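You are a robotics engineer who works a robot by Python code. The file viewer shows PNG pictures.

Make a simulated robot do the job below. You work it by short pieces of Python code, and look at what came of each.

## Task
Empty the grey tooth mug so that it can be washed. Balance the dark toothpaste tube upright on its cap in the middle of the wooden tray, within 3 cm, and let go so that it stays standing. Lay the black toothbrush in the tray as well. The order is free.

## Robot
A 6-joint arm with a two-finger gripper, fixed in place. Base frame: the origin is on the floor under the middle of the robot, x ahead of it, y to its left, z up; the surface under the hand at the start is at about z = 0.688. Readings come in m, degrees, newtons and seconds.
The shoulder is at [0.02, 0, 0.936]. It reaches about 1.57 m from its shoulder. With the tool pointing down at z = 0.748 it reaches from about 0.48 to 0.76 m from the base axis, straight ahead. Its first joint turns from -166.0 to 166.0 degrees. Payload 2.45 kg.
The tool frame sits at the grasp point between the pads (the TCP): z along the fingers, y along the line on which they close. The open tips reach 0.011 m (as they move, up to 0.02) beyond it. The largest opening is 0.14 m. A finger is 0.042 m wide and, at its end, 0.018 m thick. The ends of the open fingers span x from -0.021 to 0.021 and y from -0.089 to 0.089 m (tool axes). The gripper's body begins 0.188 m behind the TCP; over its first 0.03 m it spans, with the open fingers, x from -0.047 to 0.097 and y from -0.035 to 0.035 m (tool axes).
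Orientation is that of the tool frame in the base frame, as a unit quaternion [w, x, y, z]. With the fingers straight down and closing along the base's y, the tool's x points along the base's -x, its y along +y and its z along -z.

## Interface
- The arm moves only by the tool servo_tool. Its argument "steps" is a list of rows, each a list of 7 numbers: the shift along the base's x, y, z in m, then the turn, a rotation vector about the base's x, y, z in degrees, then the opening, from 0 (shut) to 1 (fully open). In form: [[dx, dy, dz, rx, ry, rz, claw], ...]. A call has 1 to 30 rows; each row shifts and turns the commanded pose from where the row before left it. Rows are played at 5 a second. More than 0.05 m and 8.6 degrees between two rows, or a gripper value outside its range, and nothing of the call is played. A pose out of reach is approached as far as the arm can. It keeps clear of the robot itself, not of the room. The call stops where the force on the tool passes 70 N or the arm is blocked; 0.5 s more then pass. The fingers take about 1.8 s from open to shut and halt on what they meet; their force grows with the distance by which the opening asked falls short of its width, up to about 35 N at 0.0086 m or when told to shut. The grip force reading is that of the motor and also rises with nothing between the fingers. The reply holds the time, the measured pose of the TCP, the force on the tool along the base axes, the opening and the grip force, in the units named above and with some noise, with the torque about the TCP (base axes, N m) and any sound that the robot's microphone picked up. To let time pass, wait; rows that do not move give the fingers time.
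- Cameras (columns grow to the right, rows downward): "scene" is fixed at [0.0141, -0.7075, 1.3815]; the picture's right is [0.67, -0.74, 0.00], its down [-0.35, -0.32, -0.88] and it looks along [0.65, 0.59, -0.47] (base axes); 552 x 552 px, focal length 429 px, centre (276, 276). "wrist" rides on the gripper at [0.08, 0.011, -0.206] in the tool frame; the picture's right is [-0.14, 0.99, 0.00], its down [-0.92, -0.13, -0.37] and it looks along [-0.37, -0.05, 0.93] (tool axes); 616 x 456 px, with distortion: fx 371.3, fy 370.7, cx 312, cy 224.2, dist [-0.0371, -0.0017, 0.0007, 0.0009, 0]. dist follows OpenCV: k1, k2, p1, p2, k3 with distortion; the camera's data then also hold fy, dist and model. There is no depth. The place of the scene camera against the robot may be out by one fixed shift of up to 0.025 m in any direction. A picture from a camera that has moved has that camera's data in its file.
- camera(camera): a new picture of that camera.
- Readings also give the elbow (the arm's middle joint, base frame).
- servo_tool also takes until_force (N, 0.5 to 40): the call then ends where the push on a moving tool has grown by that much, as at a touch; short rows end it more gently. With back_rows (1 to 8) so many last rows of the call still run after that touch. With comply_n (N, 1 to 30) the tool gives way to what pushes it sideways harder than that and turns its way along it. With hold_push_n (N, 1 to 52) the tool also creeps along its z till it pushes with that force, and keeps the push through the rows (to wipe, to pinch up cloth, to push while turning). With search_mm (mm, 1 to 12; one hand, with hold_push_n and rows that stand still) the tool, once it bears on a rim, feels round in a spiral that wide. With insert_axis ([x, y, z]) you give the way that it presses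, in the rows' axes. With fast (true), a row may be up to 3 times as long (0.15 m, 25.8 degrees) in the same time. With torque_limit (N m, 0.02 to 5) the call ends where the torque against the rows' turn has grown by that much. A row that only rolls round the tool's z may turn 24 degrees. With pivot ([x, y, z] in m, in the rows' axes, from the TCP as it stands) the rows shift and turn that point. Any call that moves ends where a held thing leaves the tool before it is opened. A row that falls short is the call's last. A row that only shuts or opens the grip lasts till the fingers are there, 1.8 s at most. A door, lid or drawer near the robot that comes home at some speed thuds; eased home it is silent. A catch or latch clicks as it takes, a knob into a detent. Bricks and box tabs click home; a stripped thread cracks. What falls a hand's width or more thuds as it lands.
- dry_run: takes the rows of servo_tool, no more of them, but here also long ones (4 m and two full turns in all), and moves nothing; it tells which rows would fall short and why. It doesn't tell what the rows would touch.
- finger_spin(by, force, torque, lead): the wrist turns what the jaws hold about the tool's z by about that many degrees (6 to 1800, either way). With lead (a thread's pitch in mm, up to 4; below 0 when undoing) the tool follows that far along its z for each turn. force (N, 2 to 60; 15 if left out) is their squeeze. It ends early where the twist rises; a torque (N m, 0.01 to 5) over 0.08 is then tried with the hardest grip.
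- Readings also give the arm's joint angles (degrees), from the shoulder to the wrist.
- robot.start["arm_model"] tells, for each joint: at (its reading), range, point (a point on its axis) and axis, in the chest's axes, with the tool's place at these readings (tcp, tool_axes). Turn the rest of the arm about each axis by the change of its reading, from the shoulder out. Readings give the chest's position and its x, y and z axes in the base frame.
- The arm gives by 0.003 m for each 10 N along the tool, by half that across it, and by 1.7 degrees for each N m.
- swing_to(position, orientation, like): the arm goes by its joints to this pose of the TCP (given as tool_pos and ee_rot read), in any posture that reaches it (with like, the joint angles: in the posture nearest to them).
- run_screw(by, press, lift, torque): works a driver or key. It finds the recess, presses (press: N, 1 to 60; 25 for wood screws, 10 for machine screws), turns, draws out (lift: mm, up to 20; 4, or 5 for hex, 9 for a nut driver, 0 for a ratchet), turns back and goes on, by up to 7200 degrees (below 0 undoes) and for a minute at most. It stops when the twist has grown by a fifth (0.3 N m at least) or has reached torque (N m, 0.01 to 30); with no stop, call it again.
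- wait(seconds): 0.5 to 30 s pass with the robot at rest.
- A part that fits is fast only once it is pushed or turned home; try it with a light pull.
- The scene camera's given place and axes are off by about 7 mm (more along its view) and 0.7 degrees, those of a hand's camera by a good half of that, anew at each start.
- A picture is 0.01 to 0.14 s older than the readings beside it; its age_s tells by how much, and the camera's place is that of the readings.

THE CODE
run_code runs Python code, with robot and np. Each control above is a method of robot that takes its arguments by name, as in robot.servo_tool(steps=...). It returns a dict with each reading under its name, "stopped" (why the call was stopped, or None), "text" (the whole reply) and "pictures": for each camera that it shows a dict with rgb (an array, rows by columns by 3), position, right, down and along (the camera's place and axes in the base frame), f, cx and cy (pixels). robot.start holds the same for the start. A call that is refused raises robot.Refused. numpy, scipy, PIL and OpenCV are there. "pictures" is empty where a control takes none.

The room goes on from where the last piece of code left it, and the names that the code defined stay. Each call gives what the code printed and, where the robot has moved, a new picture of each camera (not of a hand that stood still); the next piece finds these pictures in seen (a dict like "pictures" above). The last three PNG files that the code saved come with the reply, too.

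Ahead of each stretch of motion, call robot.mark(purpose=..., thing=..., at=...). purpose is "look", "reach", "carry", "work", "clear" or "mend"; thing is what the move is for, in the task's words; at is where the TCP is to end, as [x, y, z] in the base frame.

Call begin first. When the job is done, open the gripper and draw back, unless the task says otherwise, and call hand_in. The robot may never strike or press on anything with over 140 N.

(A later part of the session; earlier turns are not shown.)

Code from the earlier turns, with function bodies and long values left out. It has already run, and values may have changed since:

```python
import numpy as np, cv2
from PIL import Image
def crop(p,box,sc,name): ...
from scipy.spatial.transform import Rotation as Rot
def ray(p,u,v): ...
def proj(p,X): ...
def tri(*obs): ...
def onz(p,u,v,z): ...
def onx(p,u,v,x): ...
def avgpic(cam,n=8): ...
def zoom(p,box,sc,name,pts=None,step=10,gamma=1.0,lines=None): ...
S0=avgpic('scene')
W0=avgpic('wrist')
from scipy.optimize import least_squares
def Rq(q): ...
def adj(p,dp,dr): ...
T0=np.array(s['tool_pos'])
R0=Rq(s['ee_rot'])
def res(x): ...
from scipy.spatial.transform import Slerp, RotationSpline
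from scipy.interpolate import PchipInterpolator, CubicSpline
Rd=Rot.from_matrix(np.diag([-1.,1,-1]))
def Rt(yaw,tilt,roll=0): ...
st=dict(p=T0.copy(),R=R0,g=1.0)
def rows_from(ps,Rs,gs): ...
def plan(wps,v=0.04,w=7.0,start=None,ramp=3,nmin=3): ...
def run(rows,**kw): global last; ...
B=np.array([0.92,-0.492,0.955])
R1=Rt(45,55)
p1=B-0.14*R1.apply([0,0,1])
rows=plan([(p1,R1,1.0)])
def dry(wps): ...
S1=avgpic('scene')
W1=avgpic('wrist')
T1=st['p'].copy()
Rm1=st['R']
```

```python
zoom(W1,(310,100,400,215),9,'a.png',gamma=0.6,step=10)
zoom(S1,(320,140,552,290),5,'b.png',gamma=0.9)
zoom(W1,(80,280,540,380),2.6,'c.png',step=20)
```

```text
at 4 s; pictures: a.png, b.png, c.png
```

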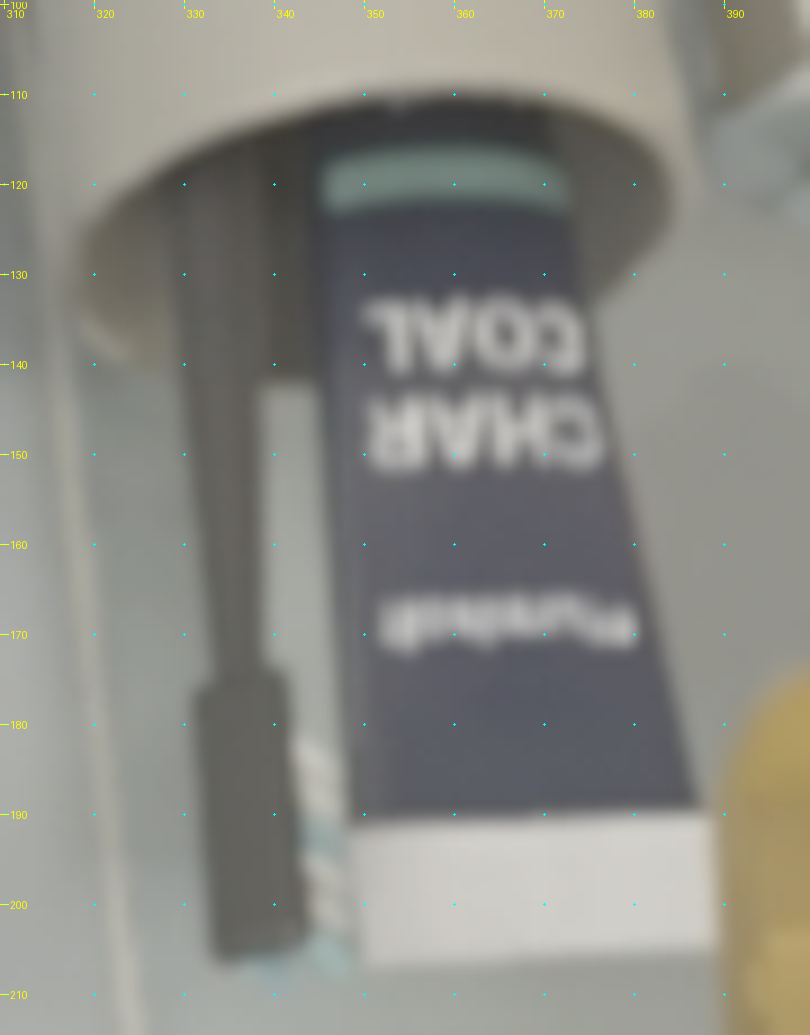

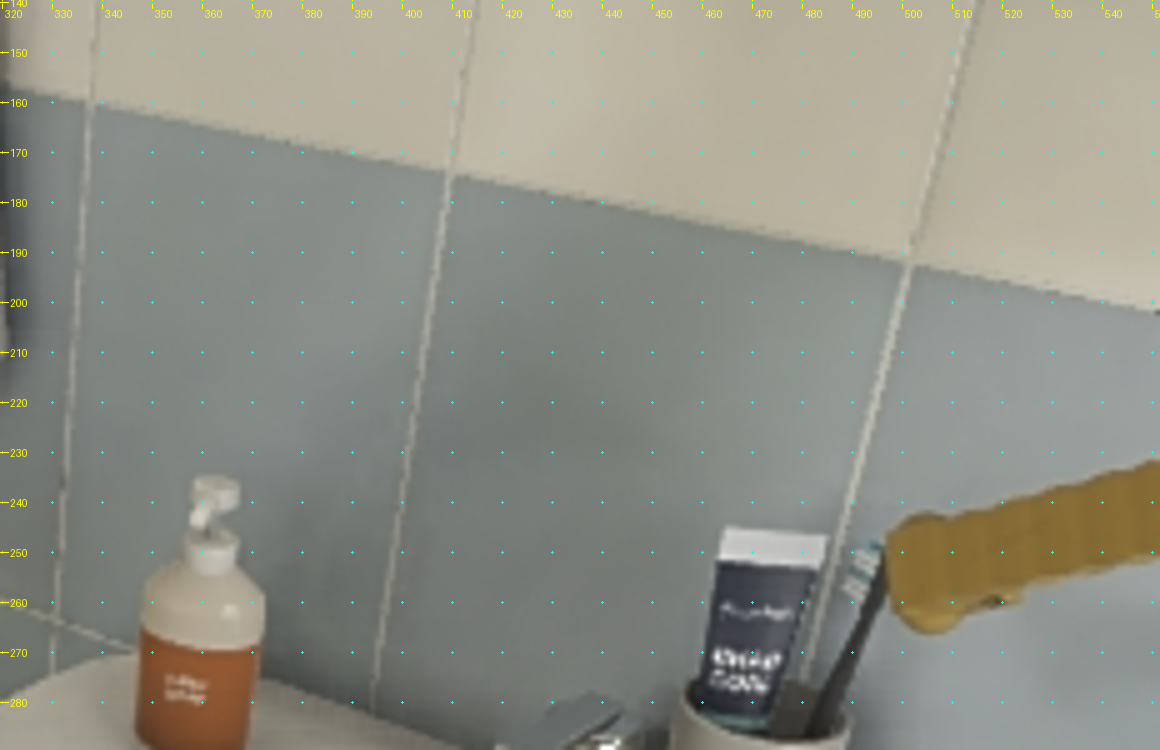

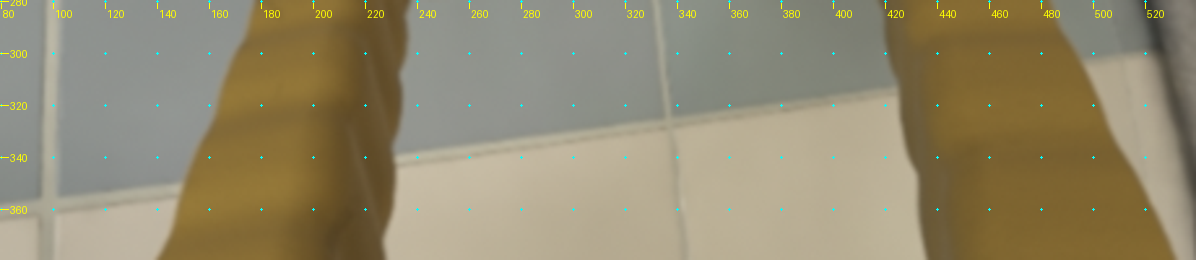

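```python
views={'W0':(W0,T0,R0),'W1':(W1,T1,Rm1)}
obs={
'drain':{'S':(388.5,407),'W0':(333.5,213.7)},
'knob':{'S':(540,348.5),'W0':(231,376)},
'trayA':{'S':(183.3,381.3),'W0':(566,33)},
'rim':{'S':(472.6,281.6),'W0':(331,419.7),'W1':(351,126)},
'leverR':{'S':(427.8,291),'W0':(359.5,358),'W1':(482.5,87)},
'leverL':{'S':(418.7,288),'W0':(373.3,357),'W1':(491.5,93.3)},
'spout':{'S':(412,316),'W0':(360.7,313.7),'W1':(510,24.5)},
'CHAR':{'S':(468.8,271.5),'W0':(339,430.5),'W1':(363.5,147.5)},
'brand':{'S':(470.7,261.7),'W0':(340.5,445),'W1':(366,168.5)},
'tubeTR':{'S':(485,246.6),'W1':(349.7,206.8)},
'tubeTL':{'S':(464.5,244.6),'W1':(390.3,204.8)},
'tubeCR':{'S':(483.3,253.3),'W1':(348.3,191.4)},
'tubeCL':{'S':(462.9,251.5),'W1':(387.4,189.6)},
'btop':{'S':(498.3,249.7),'W1':(338.5,205.5)},
'bneck':{'S':(493.3,261.8),'W1':(336.2,175)},
'tile':{'S':(501.3,192),'W1':(336.5,326.7)},
'tile3':{'S':(337.7,160),'W1':(512,301)},
'soap':{'S':(359,243.7),'W1':(534,178)},
}
fing=[('W0','W0',(1,1),(442,201)),('W0','W0',(-1,1),(444,257)),('W0','W0',(1,-1),(194.5,233)),('W0','W0',(-1,-1),(210,285.5)),
('S','W0',(1,1),(334.5,224.5)),('S','W0',(-1,1),(348,221)),('S','W0',(1,-1),(416.3,251))]
def cams(x):
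    c={'S':adj(S0,x[:3],x[3:6])}
    for n,(p,T,R) in views.items(): c[n]=adj(p,R.apply(x[6:9]),R.apply(x[9:12]))
    return c
def BA(extra=None,show=True):
    global cal,CAM,PT
    names=list(obs)
    def res(x):
        c=cams(x);a,b,cc=x[12:15]
        r=list(x[:3]/0.016)+list(x[3:6]/0.008)+list(x[6:9]/0.003)+list(x[9:12]/0.005)
        for cn,vn,(i,j),uv in fing: r+=list((proj(c[cn],views[vn][1]+views[vn][2].apply([i*a,j*b,cc]))[0]-uv)/1.2)
        X={n:x[15+3*k:18+3*k] for k,n in enumerate(names)}
        for n in names:
            for cn,uv in obs[n].items(): r+=list((proj(c[cn],X[n])[0]-uv)/(0.5 if cn=='S' else 0.9))
        if extra: r+=extra(c,X)
        return np.array(r)
    c=cams(np.zeros(12))
    x0=np.r_[np.zeros(12),0.016,0.063,-0.03,np.concatenate([tri(*[(c[k],*uv) for k,uv in obs[n].items()])[0] for n in names])]
    x=least_squares(res,x0,x_scale=0.01,loss='soft_l1').x
    cal=x[:15];CAM=cams(x);PT={n:x[15+3*k:18+3*k] for k,n in enumerate(names)}
    print(cal)
    if show:
        for n in names: print(n,PT[n],{k:(proj(CAM[k],PT[n])[0]-uv).round(1).tolist() for k,uv in obs[n].items()})
BA()
def line3(*L):
    N=[];D=[]
    for p,a,b in L:
        o,d1=ray(p,*a);_,d2=ray(p,*b);n=np.cross(d1,d2);n/=np.linalg.norm(n);N.append(n);D.append(n@o)
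    N=np.array(N);D=np.array(D)
    def at(z):
        xy=np.linalg.lstsq(N[:,:2],D-N[:,2]*z,rcond=None)[0];X=np.r_[xy,z];return X,N@X-D
    return at
bl=line3((CAM['S'],(493.3,261.8),(483.7,285)),(CAM['W1'],(336.2,173),(332.7,118)),(CAM['W0'],(308.7,454),(315.2,420)))
for z in(0.99,0.96,0.94,0.92,0.9,0.81): print(bl(z))
print([onz(CAM['W1'],u,v,PT['rim'][2]) for u,v in[(317.5,131.5),(384.5,121),(351,110),(345,142.5)]])
```

```text
[ 0.0058  0.0054 -0.024   0.0006  0.0005  0.0074 -0.0001 -0.0029  0.0044  0.0043  0.0037  0.0043  0.0156  0.0628 -0.0293]
drain [ 0.6688 -0.4253  0.6887] {'S': [-0.3, 0.0], 'W0': [-0.6, 0.6]}
knob [ 0.8746 -0.6258  0.8298] {'S': [0.1, -0.0], 'W0': [0.1, -0.2]}
trayA [ 0.4286 -0.0385  0.6832] {'S': [0.1, 0.0], 'W0': [0.1, -0.1]}
rim [ 0.8966 -0.4669  0.9134] {'S': [-0.2, -0.3], 'W0': [-0.4, -0.4], 'W1': [-0.3, -0.0]}
leverR [ 0.7895 -0.416   0.9148] {'S': [-0.2, 0.2], 'W0': [-0.4, -0.0], 'W1': [-0.1, 0.4]}
leverL [ 0.7901 -0.3969  0.9141] {'S': [0.2, 0.3], 'W0': [0.3, -0.7], 'W1': [0.0, 0.6]}
spout [ 0.7583 -0.4051  0.8656] {'S': [-0.1, -0.4], 'W0': [0.1, 1.4], 'W1': [0.0, -1.5]}
CHAR [ 0.8943 -0.4558  0.9346] {'S': [0.0, -0.2], 'W0': [-0.0, -0.3], 'W1': [-0.1, -0.1]}
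brand [ 0.8958 -0.4549  0.956 ] {'S': [0.1, 0.2], 'W0': [0.2, -0.0], 'W1': [0.1, 0.2]}
tubeTR [ 0.9082 -0.4716  0.9923] {'S': [0.0, -0.0], 'W1': [0.0, -0.0]}
tubeTL [ 0.8882 -0.4369  0.9926] {'S': [-0.0, 0.1], 'W1': [-0.0, 0.2]}
tubeCR [ 0.907  -0.4719  0.9776] {'S': [0.0, -0.0], 'W1': [0.0, -0.1]}
tubeCL [ 0.8887 -0.4367  0.9769] {'S': [0.0, -0.0], 'W1': [0.0, -0.0]}
btop [ 0.8942 -0.5009  0.9988] {'S': [-0.0, 0.1], 'W1': [-0.0, 0.2]}
bneck [ 0.8955 -0.4974  0.9702] {'S': [-0.0, 0.1], 'W1': [-0.0, 0.2]}
tile [ 0.9506 -0.4657  1.098 ] {'S': [0.2, -0.4], 'W1': [0.3, -0.7]}
tile3 [ 0.9459 -0.0658  1.0993] {'S': [-0.1, 0.1], 'W1': [-0.1, 0.3]}
soap [ 0.8227 -0.2255  0.953 ] {'S': [-0.0, 0.1], 'W1': [-0.0, 0.1]}
(array([ 0.8932, -0.5008,  0.99  ]), array([-0.0008,  0.0004,  0.0005]))
(array([ 0.895 , -0.4965,  0.96  ]), array([-0.0003,  0.0001,  0.0002]))
(array([ 0.8962, -0.4937,  0.94  ]), array([ 0., -0., -0.]))
(array([ 0.8974, -0.4909,  0.92  ]), array([ 0.0003, -0.0002, -0.0002]))
(array([ 0.8985, -0.4881,  0.9   ]), array([ 0.0006, -0.0003, -0.0004]))
(array([ 0.9039, -0.4754,  0.81  ]), array([ 0.002 , -0.001 , -0.0013]))
[array([ 0.9209, -0.4885,  0.9134]), array([ 0.8732, -0.4444,  0.9134]), array([ 0.8762, -0.4877,  0.9134]), array([ 0.9247, -0.4465,  0.9134])]
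at 4 s; pictures: none, as the robot has not moved
```

```python
def unit(v): v=np.array(v,float);return v/np.linalg.norm(v)
bax=unit([-0.04,-0.135,1]);Bg=np.array([0.8957,-0.4946,0.947])
def frame(z,y):
    z=unit(z);y=unit(y-z*(z@y));return Rot.from_matrix(np.stack([np.cross(y,z),y,z],1))
zz=Rt(45,72).apply([0,0,1]);Rg=frame(zz,np.cross(bax,zz))
print(Rg.as_matrix(),Rg.inv().apply(-bax))
pg=Bg-0.005*zz
dry([(pg-0.04*zz,Rg),(pg,Rg),(pg+0.13*bax,Rg)])
r=run(plan([(pg-0.04*zz,Rg,0.21)],v=0.025,w=4))
S2=avgpic('scene');W2=avgpic('wrist');views['W2']=(W2,st['p'].copy(),st['R']);CAM=cams(cal)
zoom(W2,(250,60,430,310),4,'a.png',gamma=0.7,step=20,pts=proj(CAM['W2'],[Bg,PT['bneck'],PT['btop'],PT['tubeTR'],PT['tubeTL'],PT['rim'],PT['CHAR'],bl(0.92)[0]]))
```

```text
[[-0.2698 -0.6892  0.6725]
 [-0.166   0.7212  0.6725]
 [-0.9485  0.0698 -0.309 ]] [0.9063 0.     0.4225]
every row is in reach
time_s: 5.9
tool_pos: [0.865, -0.5252, 0.9589]
ee_rot: [0.535, -0.282, 0.757, 0.246]
force: [-0.6, -0.5, 0.4]
wrist_torque: [0.0, -0.02, 0.03]
gripper_width: 0.0291
finger_force: 0.1
joint angles: [49.9, 46.7, 0.0, 85.6, 73.5, 82.0, -127.2]
elbow: [0.3686, -0.4162, 1.3833]
joints allow a turn about the tool's z of: [300.0, -40.0]
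chest position: [-0.0008, 0.0087, 0.9381]
chest axes: [[1.0, 0.0, 0.0009], [0.0, 1.0, -0.0097], [-0.0009, 0.0097, 1.0]]
at 6 s; pictures: scene, wrist, a.png
```

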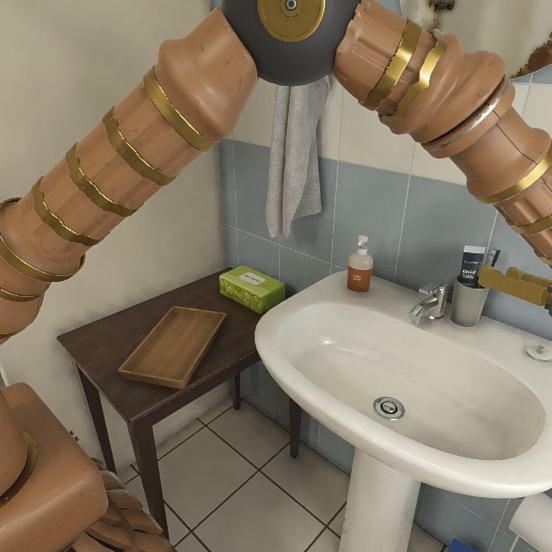

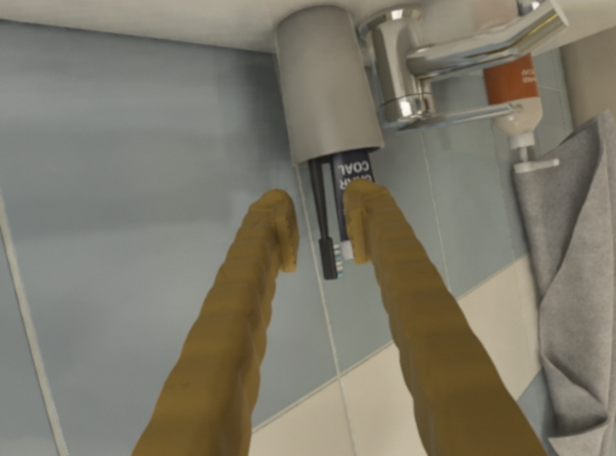

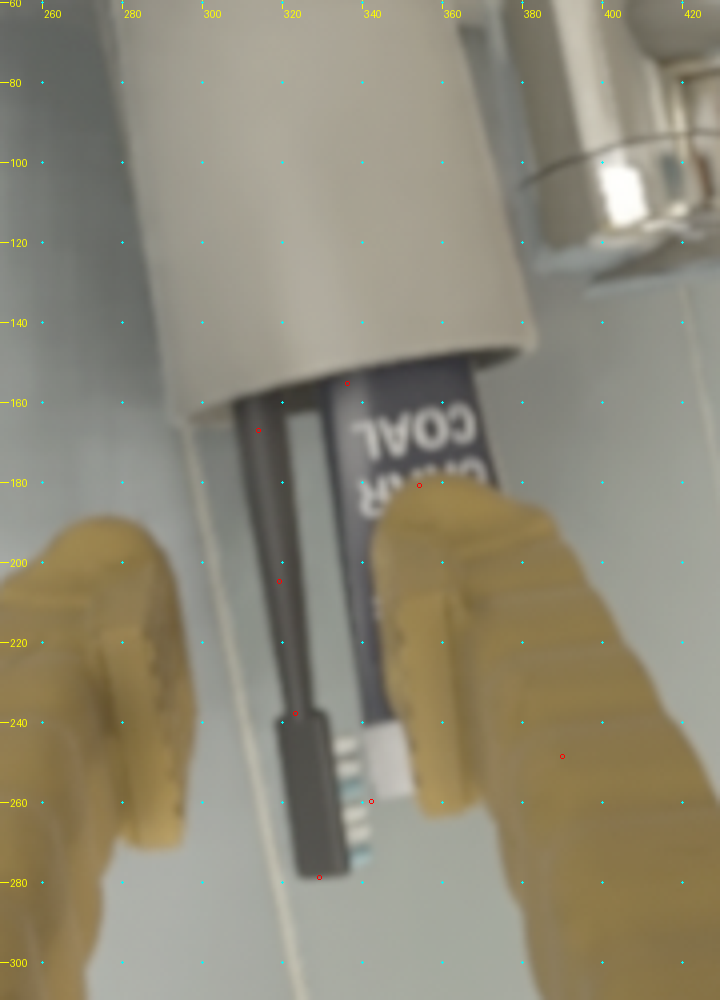

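```python
obs['btop']['W2']=(330.3,278.3);obs['bneck']['W2']=(324.7,237.8);obs['tubeTR']['W2']=(343.3,259.5);obs['tubeCR']['W2']=(340.2,241);obs['tile']['W2']=(338.5,376.5);obs['soap']['W2']=(556,162.5);obs['rim']['W2']=(337.5,155.5)
BA()
Rn=st['R'];pn=st['p']
bl=line3((CAM['S'],(493.3,261.8),(483.7,285)),(CAM['W1'],(336.2,173),(332.7,118)),(CAM['W0'],(308.7,454),(315.2,420)),(CAM['W2'],(324,235),(314.5,161)))
for z in(0.97,0.947,0.92): print(bl(z),Rn.inv().apply(bl(z)[0]-pn))
def ontool(p,T,R,u,v,ax,val):
    o,d=ray(p,u,v);o=R.inv().apply(o-T);d=R.inv().apply(d);return o+d*(val-o[ax])/d[ax]
print([ontool(CAM['W2'],pn,Rn,u,v,2,0.008) for u,v in[(293.5,205),(342.5,198),(298.5,237),(347,230),(277,188.5),(360,178)]])
print([ontool(CAM['W2'],pn,Rn,u,v,2,-0.022) for u,v in[(295,270),(355,263),(285,216),(349,208)]])
for n in('brand','CHAR','tubeCR','rim'):print(n,Rn.inv().apply(PT[n]-pn))
```

```text
[ 0.0082  0.0069 -0.0241  0.0024  0.0014  0.0063 -0.0006 -0.0036  0.0049  0.0006  0.0025  0.0046  0.0155  0.0622 -0.0304]
drain [ 0.6695 -0.4239  0.69  ] {'S': [-0.3, 0.0], 'W0': [-0.6, 0.6]}
knob [ 0.8745 -0.6244  0.8303] {'S': [0.0, -0.0], 'W0': [0.1, -0.1]}
trayA [ 0.43   -0.0381  0.6859] {'S': [0.1, 0.0], 'W0': [0.1, -0.1]}
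rim [ 0.8962 -0.4663  0.9144] {'S': [-0.2, -0.3], 'W0': [-0.5, -0.4], 'W1': [-0.0, -0.0], 'W2': [-0.2, -0.0]}
leverR [ 0.7895 -0.4155  0.9158] {'S': [-0.2, 0.3], 'W0': [-0.5, -0.1], 'W1': [-0.1, 0.5]}
leverL [ 0.79   -0.3964  0.9152] {'S': [0.2, 0.3], 'W0': [0.2, -0.7], 'W1': [-0.0, 0.8]}
spout [ 0.7583 -0.4044  0.8667] {'S': [-0.1, -0.4], 'W0': [0.1, 1.3], 'W1': [0.0, -1.2]}
CHAR [ 0.8941 -0.4552  0.9353] {'S': [0.0, -0.2], 'W0': [0.0, -0.3], 'W1': [-0.1, -0.1]}
brand [ 0.8956 -0.4544  0.9568] {'S': [0.1, 0.2], 'W0': [0.3, -0.0], 'W1': [0.1, 0.2]}
tubeTR [ 0.9079 -0.471   0.9929] {'S': [-0.1, -0.0], 'W1': [0.3, -0.2], 'W2': [-0.3, 0.1]}
tubeTL [ 0.8881 -0.4365  0.9934] {'S': [-0.0, 0.1], 'W1': [-0.0, 0.1]}
tubeCR [ 0.9068 -0.4712  0.9782] {'S': [-0.0, -0.1], 'W1': [0.2, -0.2], 'W2': [-0.2, 0.1]}
tubeCL [ 0.8885 -0.4362  0.9777] {'S': [0.0, -0.0], 'W1': [0.0, -0.1]}
btop [ 0.8944 -0.5     0.9992] {'S': [-0.1, 0.1], 'W1': [0.2, -0.0], 'W2': [-0.3, 0.1]}
bneck [ 0.8952 -0.4967  0.9709] {'S': [-0.0, 0.1], 'W1': [0.4, 0.1], 'W2': [-0.3, 0.0]}
tile [ 0.9475 -0.4669  1.0989] {'S': [0.6, -0.3], 'W1': [1.4, -0.2], 'W2': [-0.2, -0.4]}
tile3 [ 0.9438 -0.0683  1.1009] {'S': [-0.1, 0.2], 'W1': [-0.1, 0.4]}
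soap [ 0.8215 -0.2265  0.9549] {'S': [0.0, 0.1], 'W1': [0.3, 0.2], 'W2': [-0.2, -0.1]}
(array([ 0.8944, -0.4973,  0.97  ]), array([-0.0006,  0.0003,  0.0004,  0.    ])) [-0.023   0.0006  0.0352]
(array([ 0.8956, -0.494 ,  0.947 ]), array([-0.0001,  0.0002,  0.0001, -0.0001])) [-0.002   0.0005  0.0453]
(array([ 0.8971, -0.4901,  0.92  ]), array([ 0.0003,  0.0001, -0.0002, -0.0003])) [0.0226 0.0004 0.0571]
[array([ 0.0117, -0.0142,  0.008 ]), array([0.0119, 0.0152, 0.008 ]), array([-0.0092, -0.0144,  0.008 ]), array([-0.0088,  0.0156,  0.008 ]), array([ 0.0232, -0.0221,  0.008 ]), array([0.0226, 0.0266, 0.008 ])]
[array([-0.0158, -0.0163, -0.022 ]), array([-0.0161,  0.0166, -0.022 ]), array([ 0.0161, -0.0164, -0.022 ]), array([ 0.0158,  0.0168, -0.022 ])]
brand [-0.0178  0.0297  0.069 ]
CHAR [0.0031 0.0286 0.074 ]
tubeCR [-0.0384  0.0114  0.0585]
rim [0.0243 0.0177 0.0743]
at 6 s; pictures: none, as the robot has not moved
```

```python
rows=plan([(pn+Rn.apply([0,0,0.039]),Rn,0.21)],v=0.015)+[[0,0,0,0,0,0,0.0]]
r=run(rows)
S3=avgpic('scene',4);W3=avgpic('wrist',4)
zoom(W3,(240,60,420,310),4,'a.png',gamma=0.7,step=20)
zoom(S3,(440,235,540,335),8,'b.png',gamma=0.7)
```

```text
time_s: 8.3
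tool_pos: [0.8915, -0.499, 0.9465]
ee_rot: [0.534, -0.278, 0.759, 0.248]
force: [0.5, 0.1, 1.3]
wrist_torque: [0.12, 0.05, 0.03]
gripper_width: 0.0123
finger_force: 34.7
joint angles: [47.8, 47.1, 0.0, 86.2, 75.1, 80.2, -127.2]
elbow: [0.383, -0.4054, 1.3775]
joints allow a turn about the tool's z of: [300.0, -40.0]
chest position: [-0.0008, 0.0087, 0.9381]
chest axes: [[1.0, 0.0, 0.0009], [0.0, 1.0, -0.0097], [-0.0009, 0.0097, 1.0]]
at 8 s; pictures: scene, wrist, a.png, b.png
```

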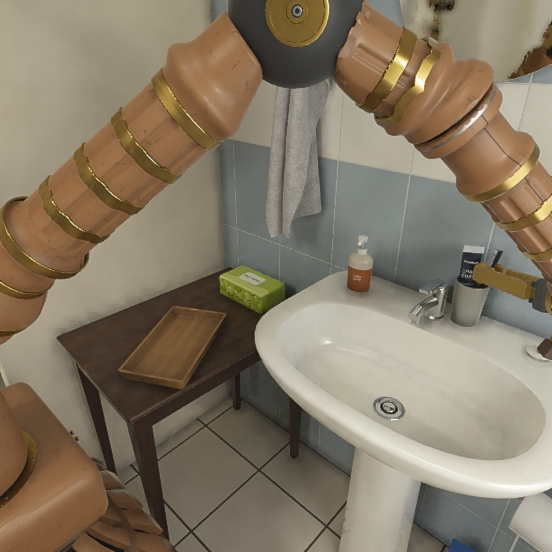

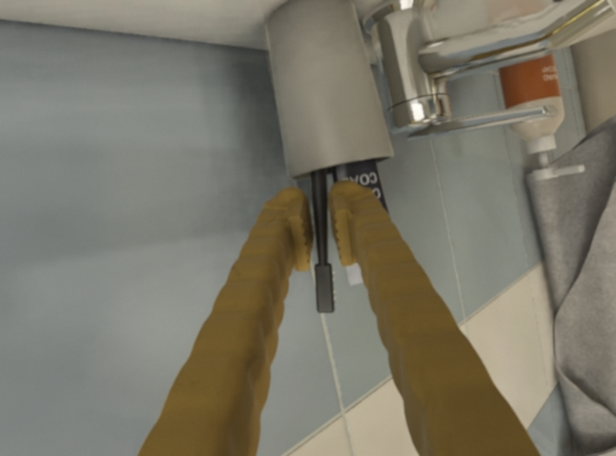

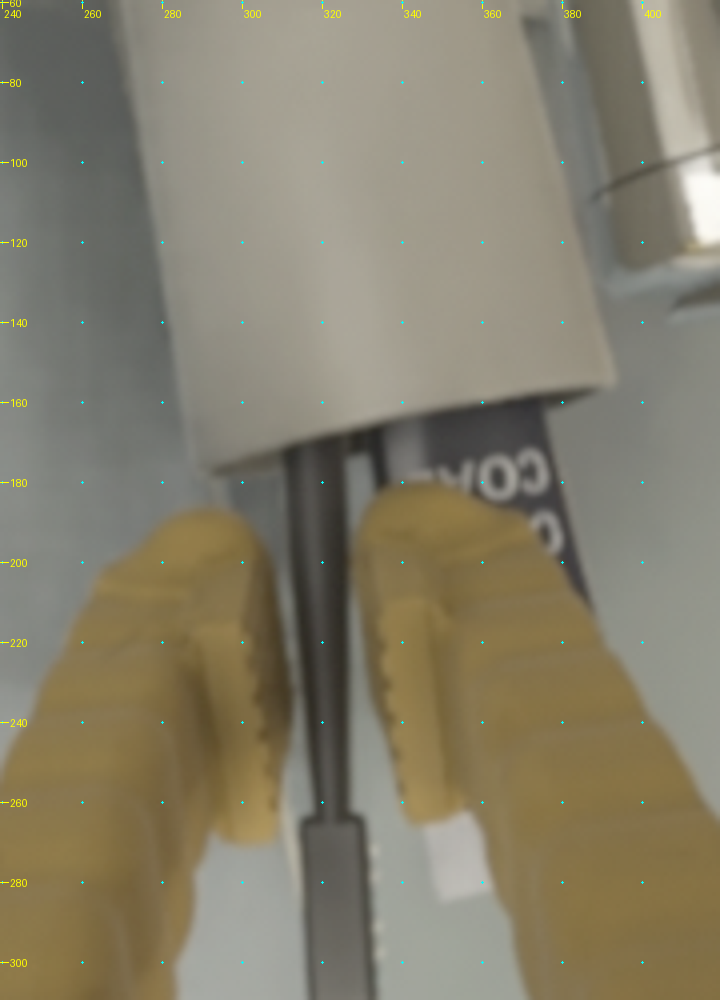

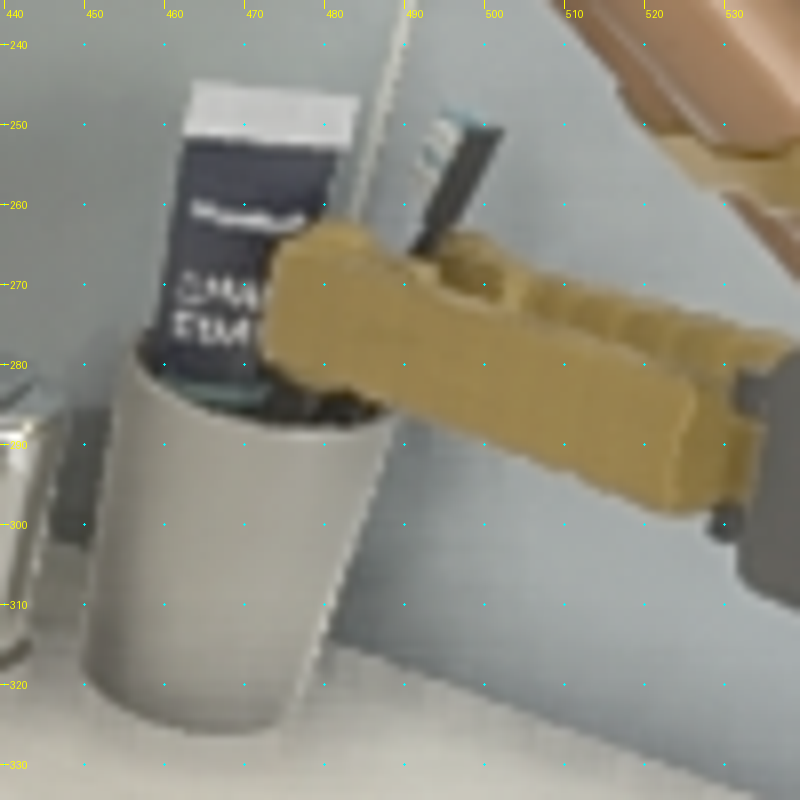

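```python
def wc(p,R=None): 
    R=R or st['R'];return adj(p,R.apply(cal[6:9]),R.apply(cal[9:12]))
def sc(p): return adj(p,cal[:3],cal[3:6])
bt=tri((sc(S3),500,250.3),(wc(W3),325.3,311.5));bn=tri((sc(S3),494.5,262.3),(wc(W3),322.5,264));print(bt,bn)
print(st['R'].inv().apply(bt[0]-st['p']),st['R'].inv().apply(bn[0]-st['p']),ontool(wc(W3),st['p'],st['R'],318.5,172,2,0.018))
robot.mark(purpose="carry",thing="black toothbrush",at=[0.58,0.09,0.685])
r=run(plan([(st['p']+0.13*unit([-0.02,-0.16,1]),st['R'],0.0)],v=0.022))
S4=avgpic('scene',6);W4=avgpic('wrist',6);T4=st['p'].copy();R4=st['R']
zoom(W4,(240,0,420,320),3.2,'a.png',gamma=0.7,step=20)
zoom(S4,(440,180,552,335),6,'b.png',gamma=0.7)
```

```text
(array([ 0.8968, -0.5033,  0.9985]), [0.0005, 0.0005]) (array([ 0.8953, -0.4992,  0.9708]), [0.0001, 0.0001])
[-0.0501 -0.0026 -0.0153] [-0.0241 -0.0008 -0.005 ] [0.0259 0.004  0.018 ]
time_s: 10.3
tool_pos: [0.888, -0.5183, 1.076]
ee_rot: [0.535, -0.279, 0.759, 0.246]
force: [-0.1, 0.4, 0.7]
wrist_torque: [0.0, 0.01, 0.04]
gripper_width: 0.0123
finger_force: 34.8
joint angles: [48.7, 42.0, 0.0, 81.1, 73.3, 83.6, -117.8]
elbow: [0.3543, -0.3806, 1.4233]
joints allow a turn about the tool's z of: [290.0, -50.0]
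chest position: [-0.0008, 0.0087, 0.9381]
chest axes: [[1.0, 0.0, 0.0009], [0.0, 1.0, -0.0097], [-0.0009, 0.0097, 1.0]]
at 10 s; pictures: scene, wrist, a.png, b.png
```

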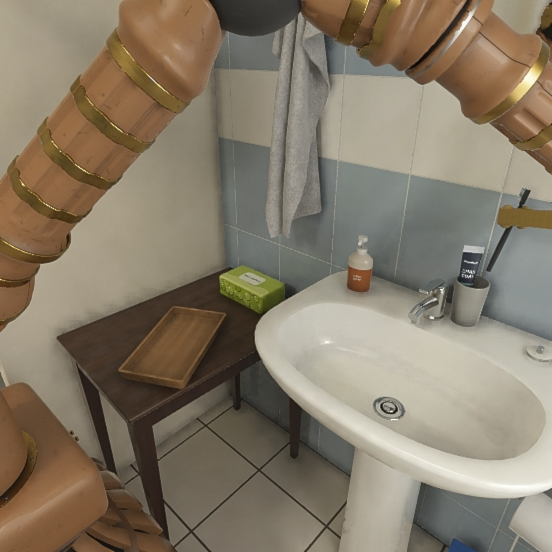

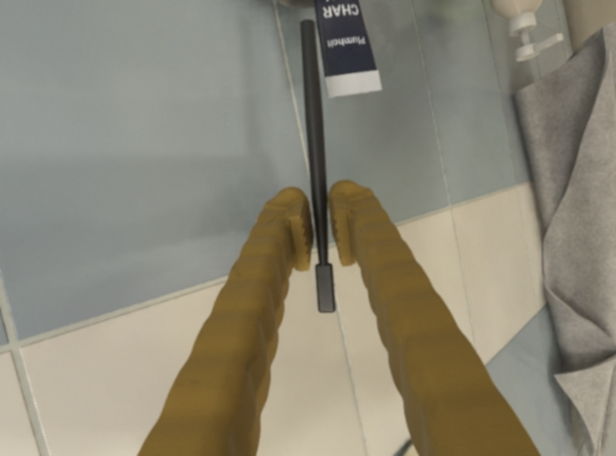

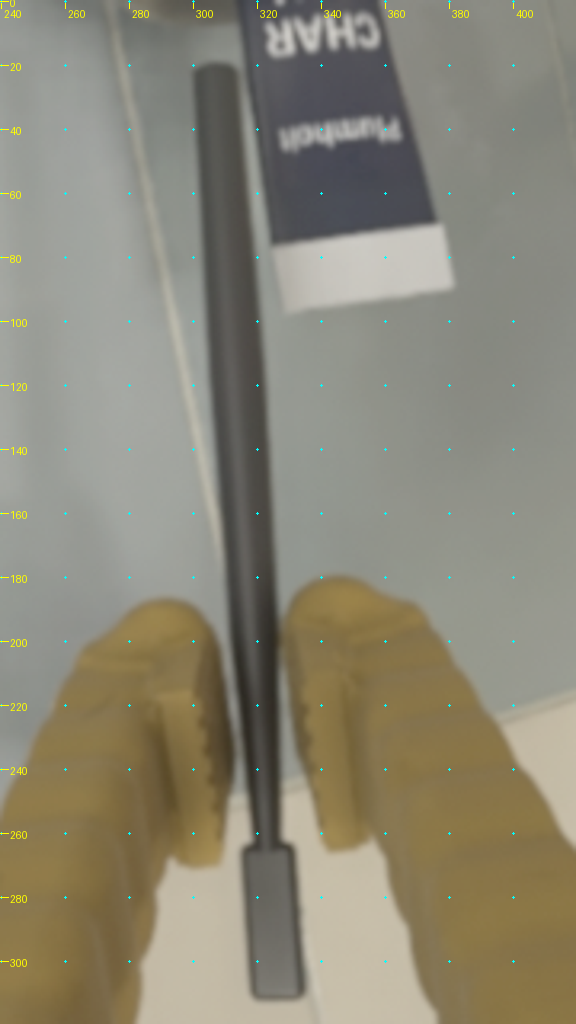

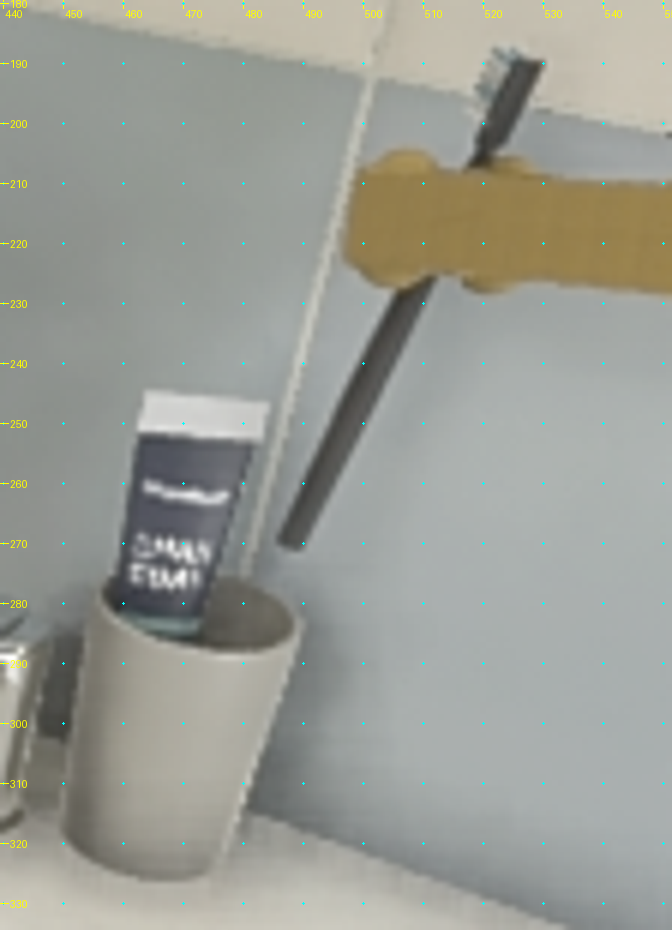

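```python
s4=sc(S4);w4=wc(W4,R4)
bt=tri((s4,527.3,189.3),(w4,326.3,311.3));bf=tri((s4,487.8,270.3),(w4,306.7,21));print(bt,bf)
bt_t=R4.inv().apply(bt[0]-T4);bf_t=R4.inv().apply(bf[0]-T4);print(bt_t,bf_t,np.linalg.norm(bt_t-bf_t))
tube={n:tri((s4,*a),(w4,*b)) for n,(a,b) in dict(TR=((484.3,246.4),(329,97.5)),TL=((463.7,244.4),(381.8,89.3)),CR=((482.7,253.2),(324.5,76)),CL=((462.3,251.3),(377.5,69.5))).items()};print(tube)
print('room corner',onx(s4,218,120,0.945))
zt=0.685
C=np.array([onz(s4,40+u/4-.5,250+v/4-.5,zt) for u,v in[(313,483),(575,527),(746,254),(530,224)]]);print(C,C.mean(0),np.linalg.norm(C-np.roll(C,1,0),axis=1))
tc=C.mean(0);ta=unit(C[2]+C[3]-C[0]-C[1]);tb=np.cross([0,0,1],ta);print(ta)
def brushpose(head,foot):
    a_t=unit(bf_t-bt_t);z_t=unit(np.array([0,0,1.])-a_t*a_t[2])
    a=unit(foot-head);z=unit(np.array([0,0,-1.])+a*a[2])
    R=Rot.from_matrix(np.stack([a,np.cross(z,a),z],1)@np.stack([a_t,np.cross(z_t,a_t),z_t],1).T)
    return head-R.apply(bt_t),R
pp,Rp=brushpose(tc+0.11*ta+0.028*tb,tc-0.075*ta+0.053*tb);print(pp,Rp.as_matrix())
sl=Slerp([0,1],Rot.concatenate([st['R'],Rp]))
wps=[((0.78,-0.50,1.10),sl(0.15),0),((0.61,-0.15,1.03),sl(0.65),0),(pp+[0,-0.01,0.14],Rp,0)]
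rows=plan(wps,v=0.045);print(len(rows));print(robot.dry_run(steps=rows)['text'])
for p_,R_ in zip(plan.last[0],plan.last[1]): print(p_,p_+R_.apply(bf_t),p_+R_.apply([0,0,-.32]))
```

```text
(array([ 0.8939, -0.5217,  1.1273]), [0.0005, 0.0005]) (array([ 0.8901, -0.492 ,  0.9515]), [0.0005, 0.0005])
[-0.0497 -0.0027 -0.0141] [0.1133 0.0083 0.0573] 0.17828615556402735
{'TR': (array([ 0.9053, -0.4703,  0.9937]), [0.0003, 0.0003]), 'TL': (array([ 0.8863, -0.4353,  0.9938]), [0.0005, 0.0005]), 'CR': (array([ 0.905 , -0.4706,  0.9786]), [0.0001, 0.0001]), 'CL': (array([ 0.8859, -0.4357,  0.9789]), [0.0001, 0.0001])}
room corner [0.945  0.3935 1.1545]
[[ 0.3494  0.1084  0.685 ]
 [ 0.4306 -0.0367  0.685 ]
 [ 0.686   0.1048  0.685 ]
 [ 0.6058  0.253   0.685 ]] [0.5179 0.1074 0.685 ] [0.2944 0.1663 0.292  0.1685]
[0.8728 0.488  0.    ]
[0.5528 0.1661 0.692 ] [[-0.8261 -0.4229 -0.3725]
 [-0.3975  0.9058 -0.1468]
 [ 0.3995  0.0268 -0.9164]]
23
every row is in reach
[ 0.888  -0.5183  1.076 ] [ 0.8901 -0.492   0.9515] [ 0.6722 -0.7332  1.1742]
[ 0.8729 -0.5179  1.0802] [ 0.8719 -0.4938  0.9553] [ 0.659  -0.7302  1.1877]
[ 0.8427 -0.5149  1.0884] [ 0.8355 -0.4953  0.9629] [ 0.6335 -0.7218  1.2142]
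[ 0.8018 -0.5068  1.0977] [ 0.7853 -0.494   0.9722] [ 0.6014 -0.7044  1.25  ]
[ 0.7717 -0.4963  1.0999] [ 0.7459 -0.4899  0.9755] [ 0.5819 -0.6834  1.277 ]
[ 0.7466 -0.4774  1.0981] [ 0.7119 -0.477   0.9757] [ 0.5687 -0.6533  1.2977]
[ 0.7233 -0.4494  1.0943] [ 0.6799 -0.4549  0.9748] [ 0.5591 -0.6131  1.3148]
[ 0.7019 -0.4141  1.0887] [ 0.65   -0.4253  0.9731] [ 0.5529 -0.5648  1.3285]
[ 0.6823 -0.3736  1.0816] [ 0.6222 -0.3901  0.9707] [ 0.5499 -0.5103  1.3389]
[ 0.6645 -0.3295  1.0733] [ 0.5965 -0.351   0.9679] [ 0.5501 -0.4516  1.346 ]
[ 0.6486 -0.2838  1.0639] [ 0.5731 -0.3099  0.9649] [ 0.5533 -0.3907  1.35  ]
[ 0.6345 -0.2384  1.0536] [ 0.5519 -0.2687  0.9618] [ 0.5593 -0.3297  1.351 ]
[ 0.6221 -0.1951  1.0429] [ 0.5329 -0.2292  0.9588] [ 0.5679 -0.2703  1.3491]
[ 0.6115 -0.1558  1.0318] [ 0.5163 -0.1932  0.9562] [ 0.5789 -0.2148  1.3446]
[ 0.6021 -0.12    1.0194] [ 0.5025 -0.1598  0.9509] [ 0.587  -0.1662  1.3357]
[ 0.593  -0.0847  1.0039] [ 0.4896 -0.1262  0.9424] [ 0.5946 -0.1186  1.3221]
[ 0.5843 -0.0495  0.9856] [ 0.4776 -0.0926  0.9313] [ 0.6029 -0.0713  1.3043]
[ 0.5763 -0.0146  0.9646] [ 0.4666 -0.059   0.9179] [ 0.6119 -0.0243  1.2825]
[0.5691 0.02   0.9414] [ 0.4568 -0.0253  0.9024] [0.6218 0.0222 1.257 ]
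[0.563  0.0544 0.9162] [0.4485 0.0085 0.885 ] [0.6326 0.0682 1.2283]
[0.5581 0.0886 0.8894] [0.4419 0.0423 0.8662] [0.6445 0.1138 1.1965]
[0.5547 0.1224 0.8612] [0.4371 0.0762 0.8461] [0.6576 0.1587 1.162 ]
[0.5533 0.1449 0.8419] [0.4351 0.0988 0.8321] [0.6671 0.1883 1.1378]
[0.5528 0.1561 0.832 ] [0.4344 0.1101 0.825 ] [0.672  0.2031 1.1253]
at 10 s; pictures: scene, wrist
```

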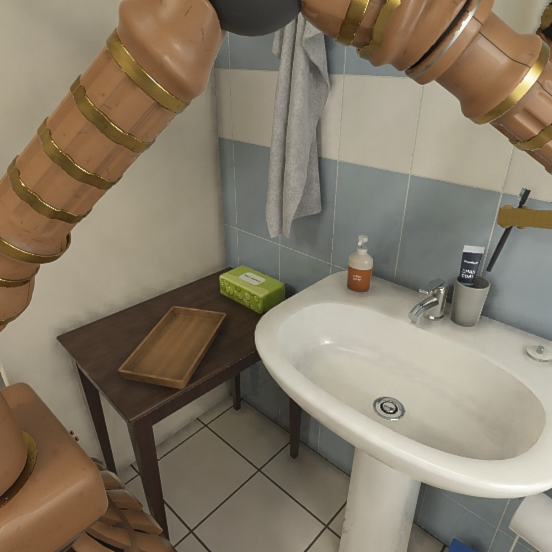

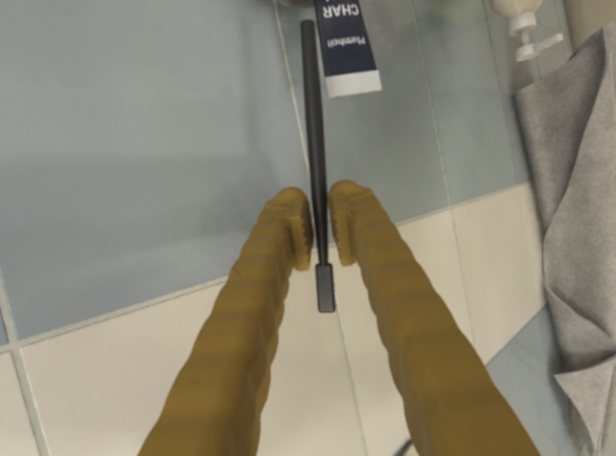

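```python
robot.mark(purpose="carry",thing="black toothbrush",at=[0.553,0.166,0.69])
r=run(rows)
S5=avgpic('scene',6);W5=avgpic('wrist',6);T5=st['p'].copy();R5=st['R']
zoom(W5,(130,30,430,400),3,'a.png',gamma=0.7,step=20,pts=proj(wc(W5),C))
zoom(S5,(105,240,245,400),7,'b.png',gamma=0.7)
```

```text
time_s: 15.3
tool_pos: [0.5558, 0.1559, 0.8304]
ee_rot: [-0.199, -0.215, 0.956, -0.031]
force: [-0.1, -0.3, 1.6]
wrist_torque: [0.06, -0.05, -0.03]
gripper_width: 0.0121
finger_force: 34.4
joint angles: [-16.2, 24.5, 0.0, 121.5, -1.9, 57.0, -7.8]
elbow: [0.3405, 0.093, 1.5541]
joints allow a turn about the tool's z of: [180.0, -160.0]
chest position: [-0.0007, 0.0089, 0.9381]
chest axes: [[1.0, 0.0, 0.0008], [0.0, 1.0, -0.01], [-0.0008, 0.01, 0.9999]]
at 16 s; pictures: scene, wrist, a.png, b.png
```

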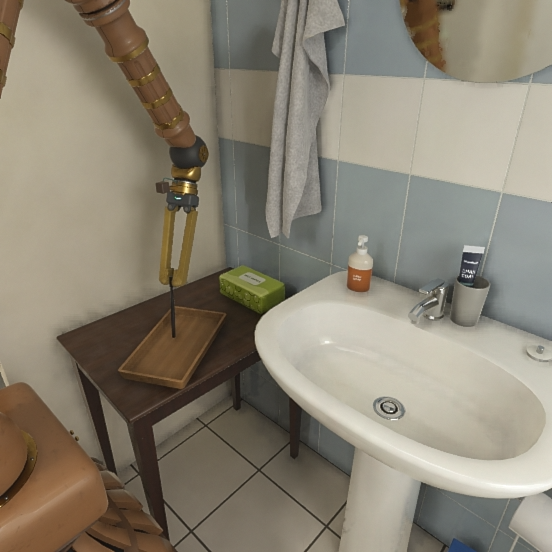

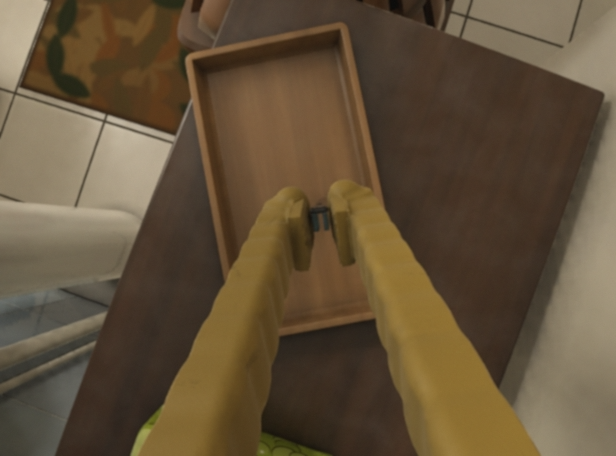

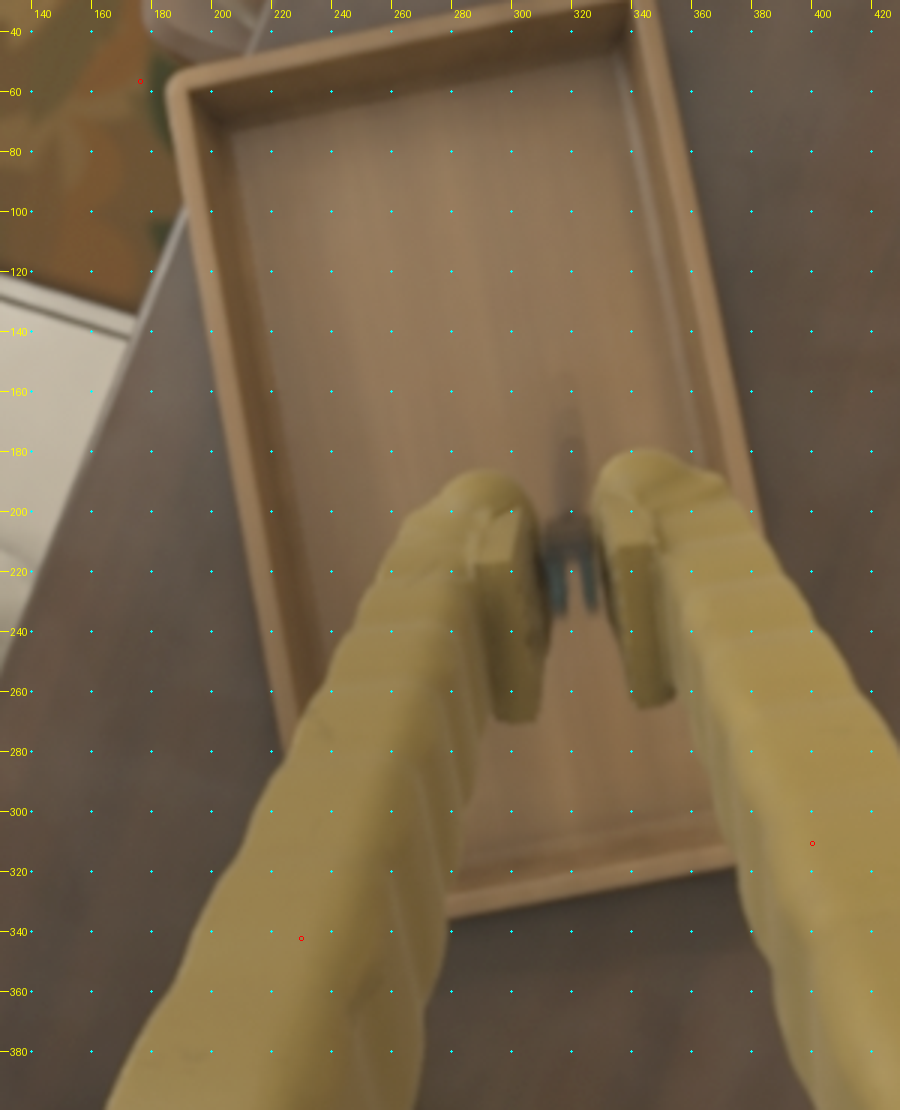

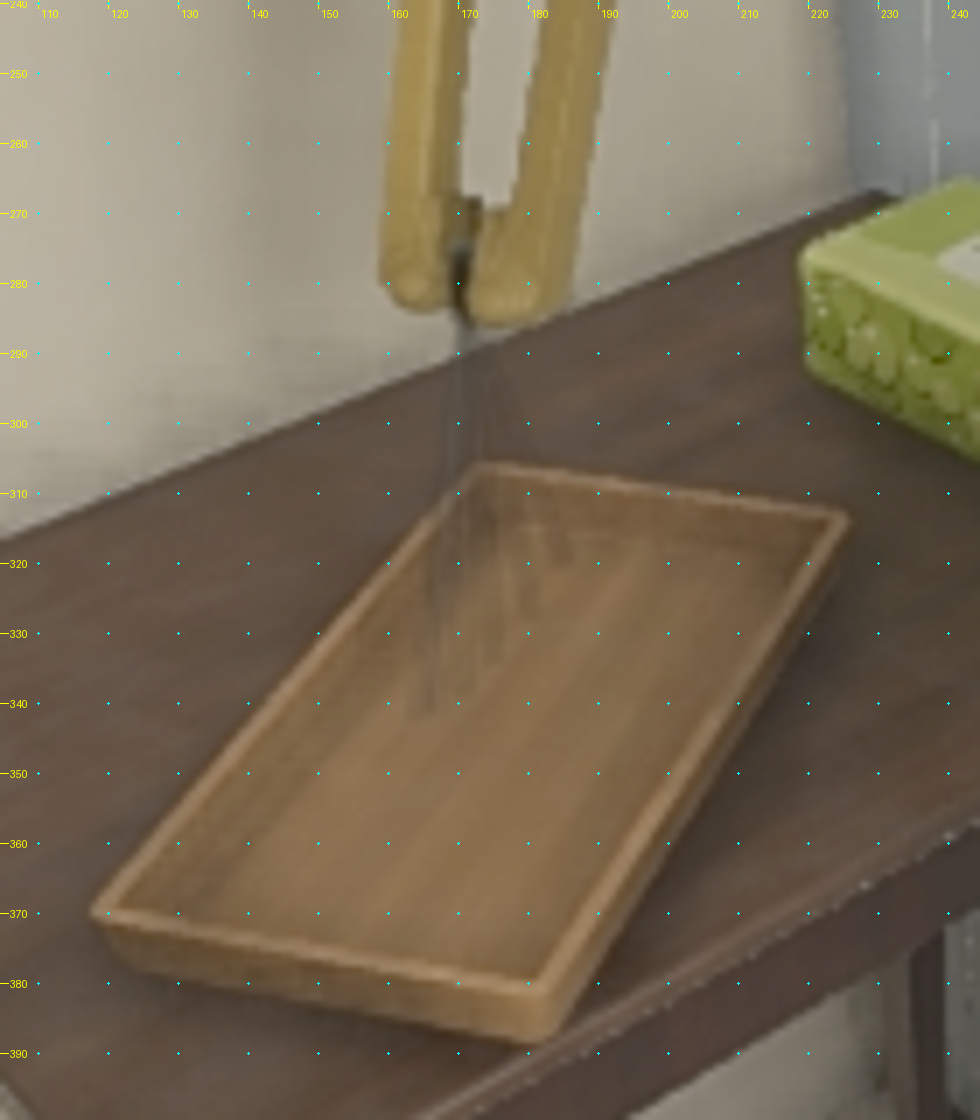

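```python
zoom(W5,(170,10,370,110),5.5,'a.png',gamma=0.7,step=10)
zoom(W0,(550,0,616,110),7,'c.png',gamma=0.7,step=10)
ims=[]
for i in range(8):
    q=robot.camera(camera='scene');ims.append(q['pictures']['scene']['rgb'][255:355,145:205]);print(q.get('time_s'),q.get('gripper_width'))
Image.fromarray(np.hstack(ims)).resize((60*8*3,300),Image.BICUBIC).save('b.png')
```

```text
None None
None None
None None
None None
None None
None None
None None
None None
at 16 s; pictures: a.png, c.png, b.png
```

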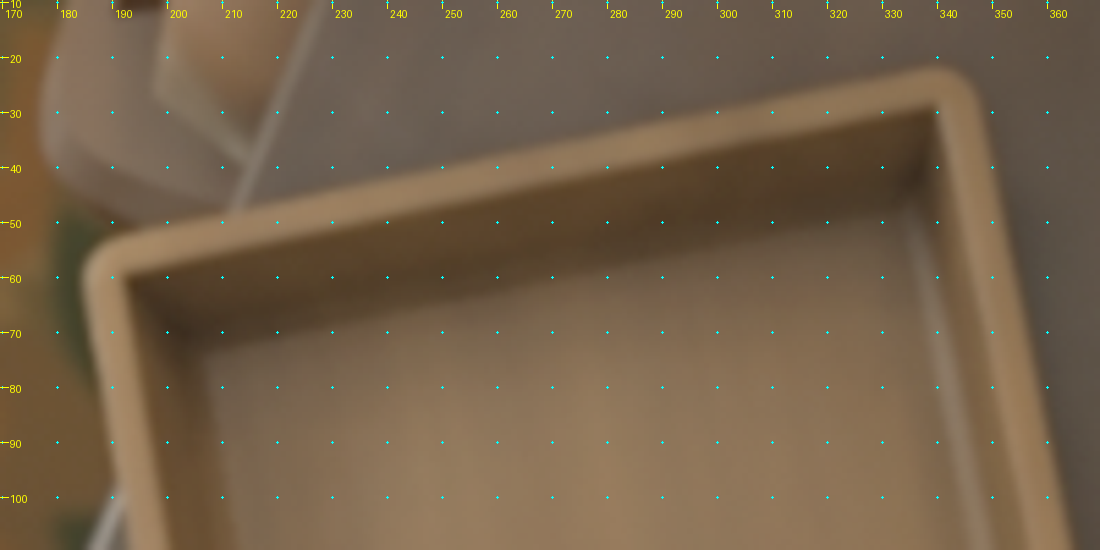

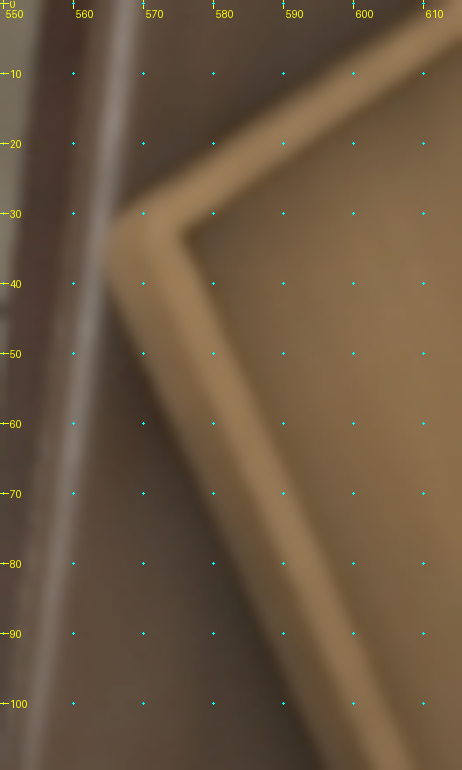

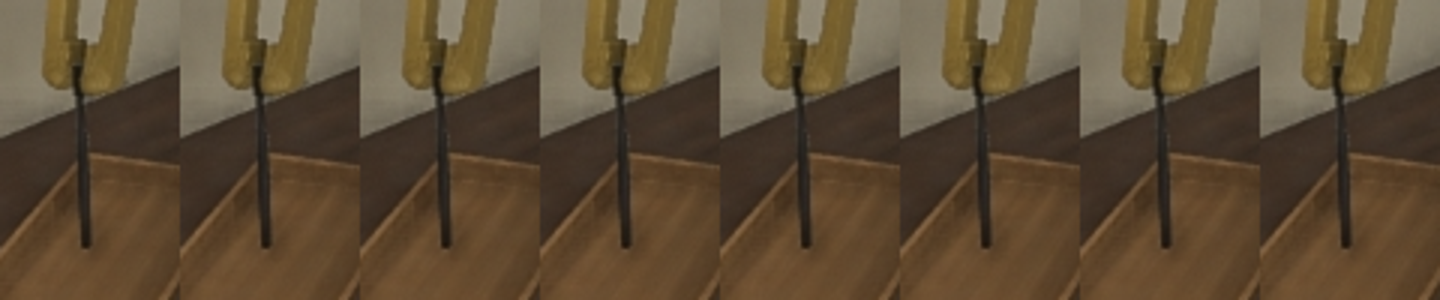

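```python
S5=avgpic('scene',8);W5=avgpic('wrist',8)
zoom(W5,(270,165,370,280),8,'a.png',gamma=0.6,step=10)
zoom(S5,(145,255,205,345),11,'b.png',gamma=0.6,pts=proj(sc(S5),[T5]))
zoom(S5,(50,260,240,430),6,'c.png',gamma=0.7)
print(W5['position'],T5+R5.apply([0.08,0.011,-0.206]))
```

```text
[0.5608 0.1627 1.0517] [0.5604 0.1638 1.0515]
at 16 s; pictures: a.png, b.png, c.png
```

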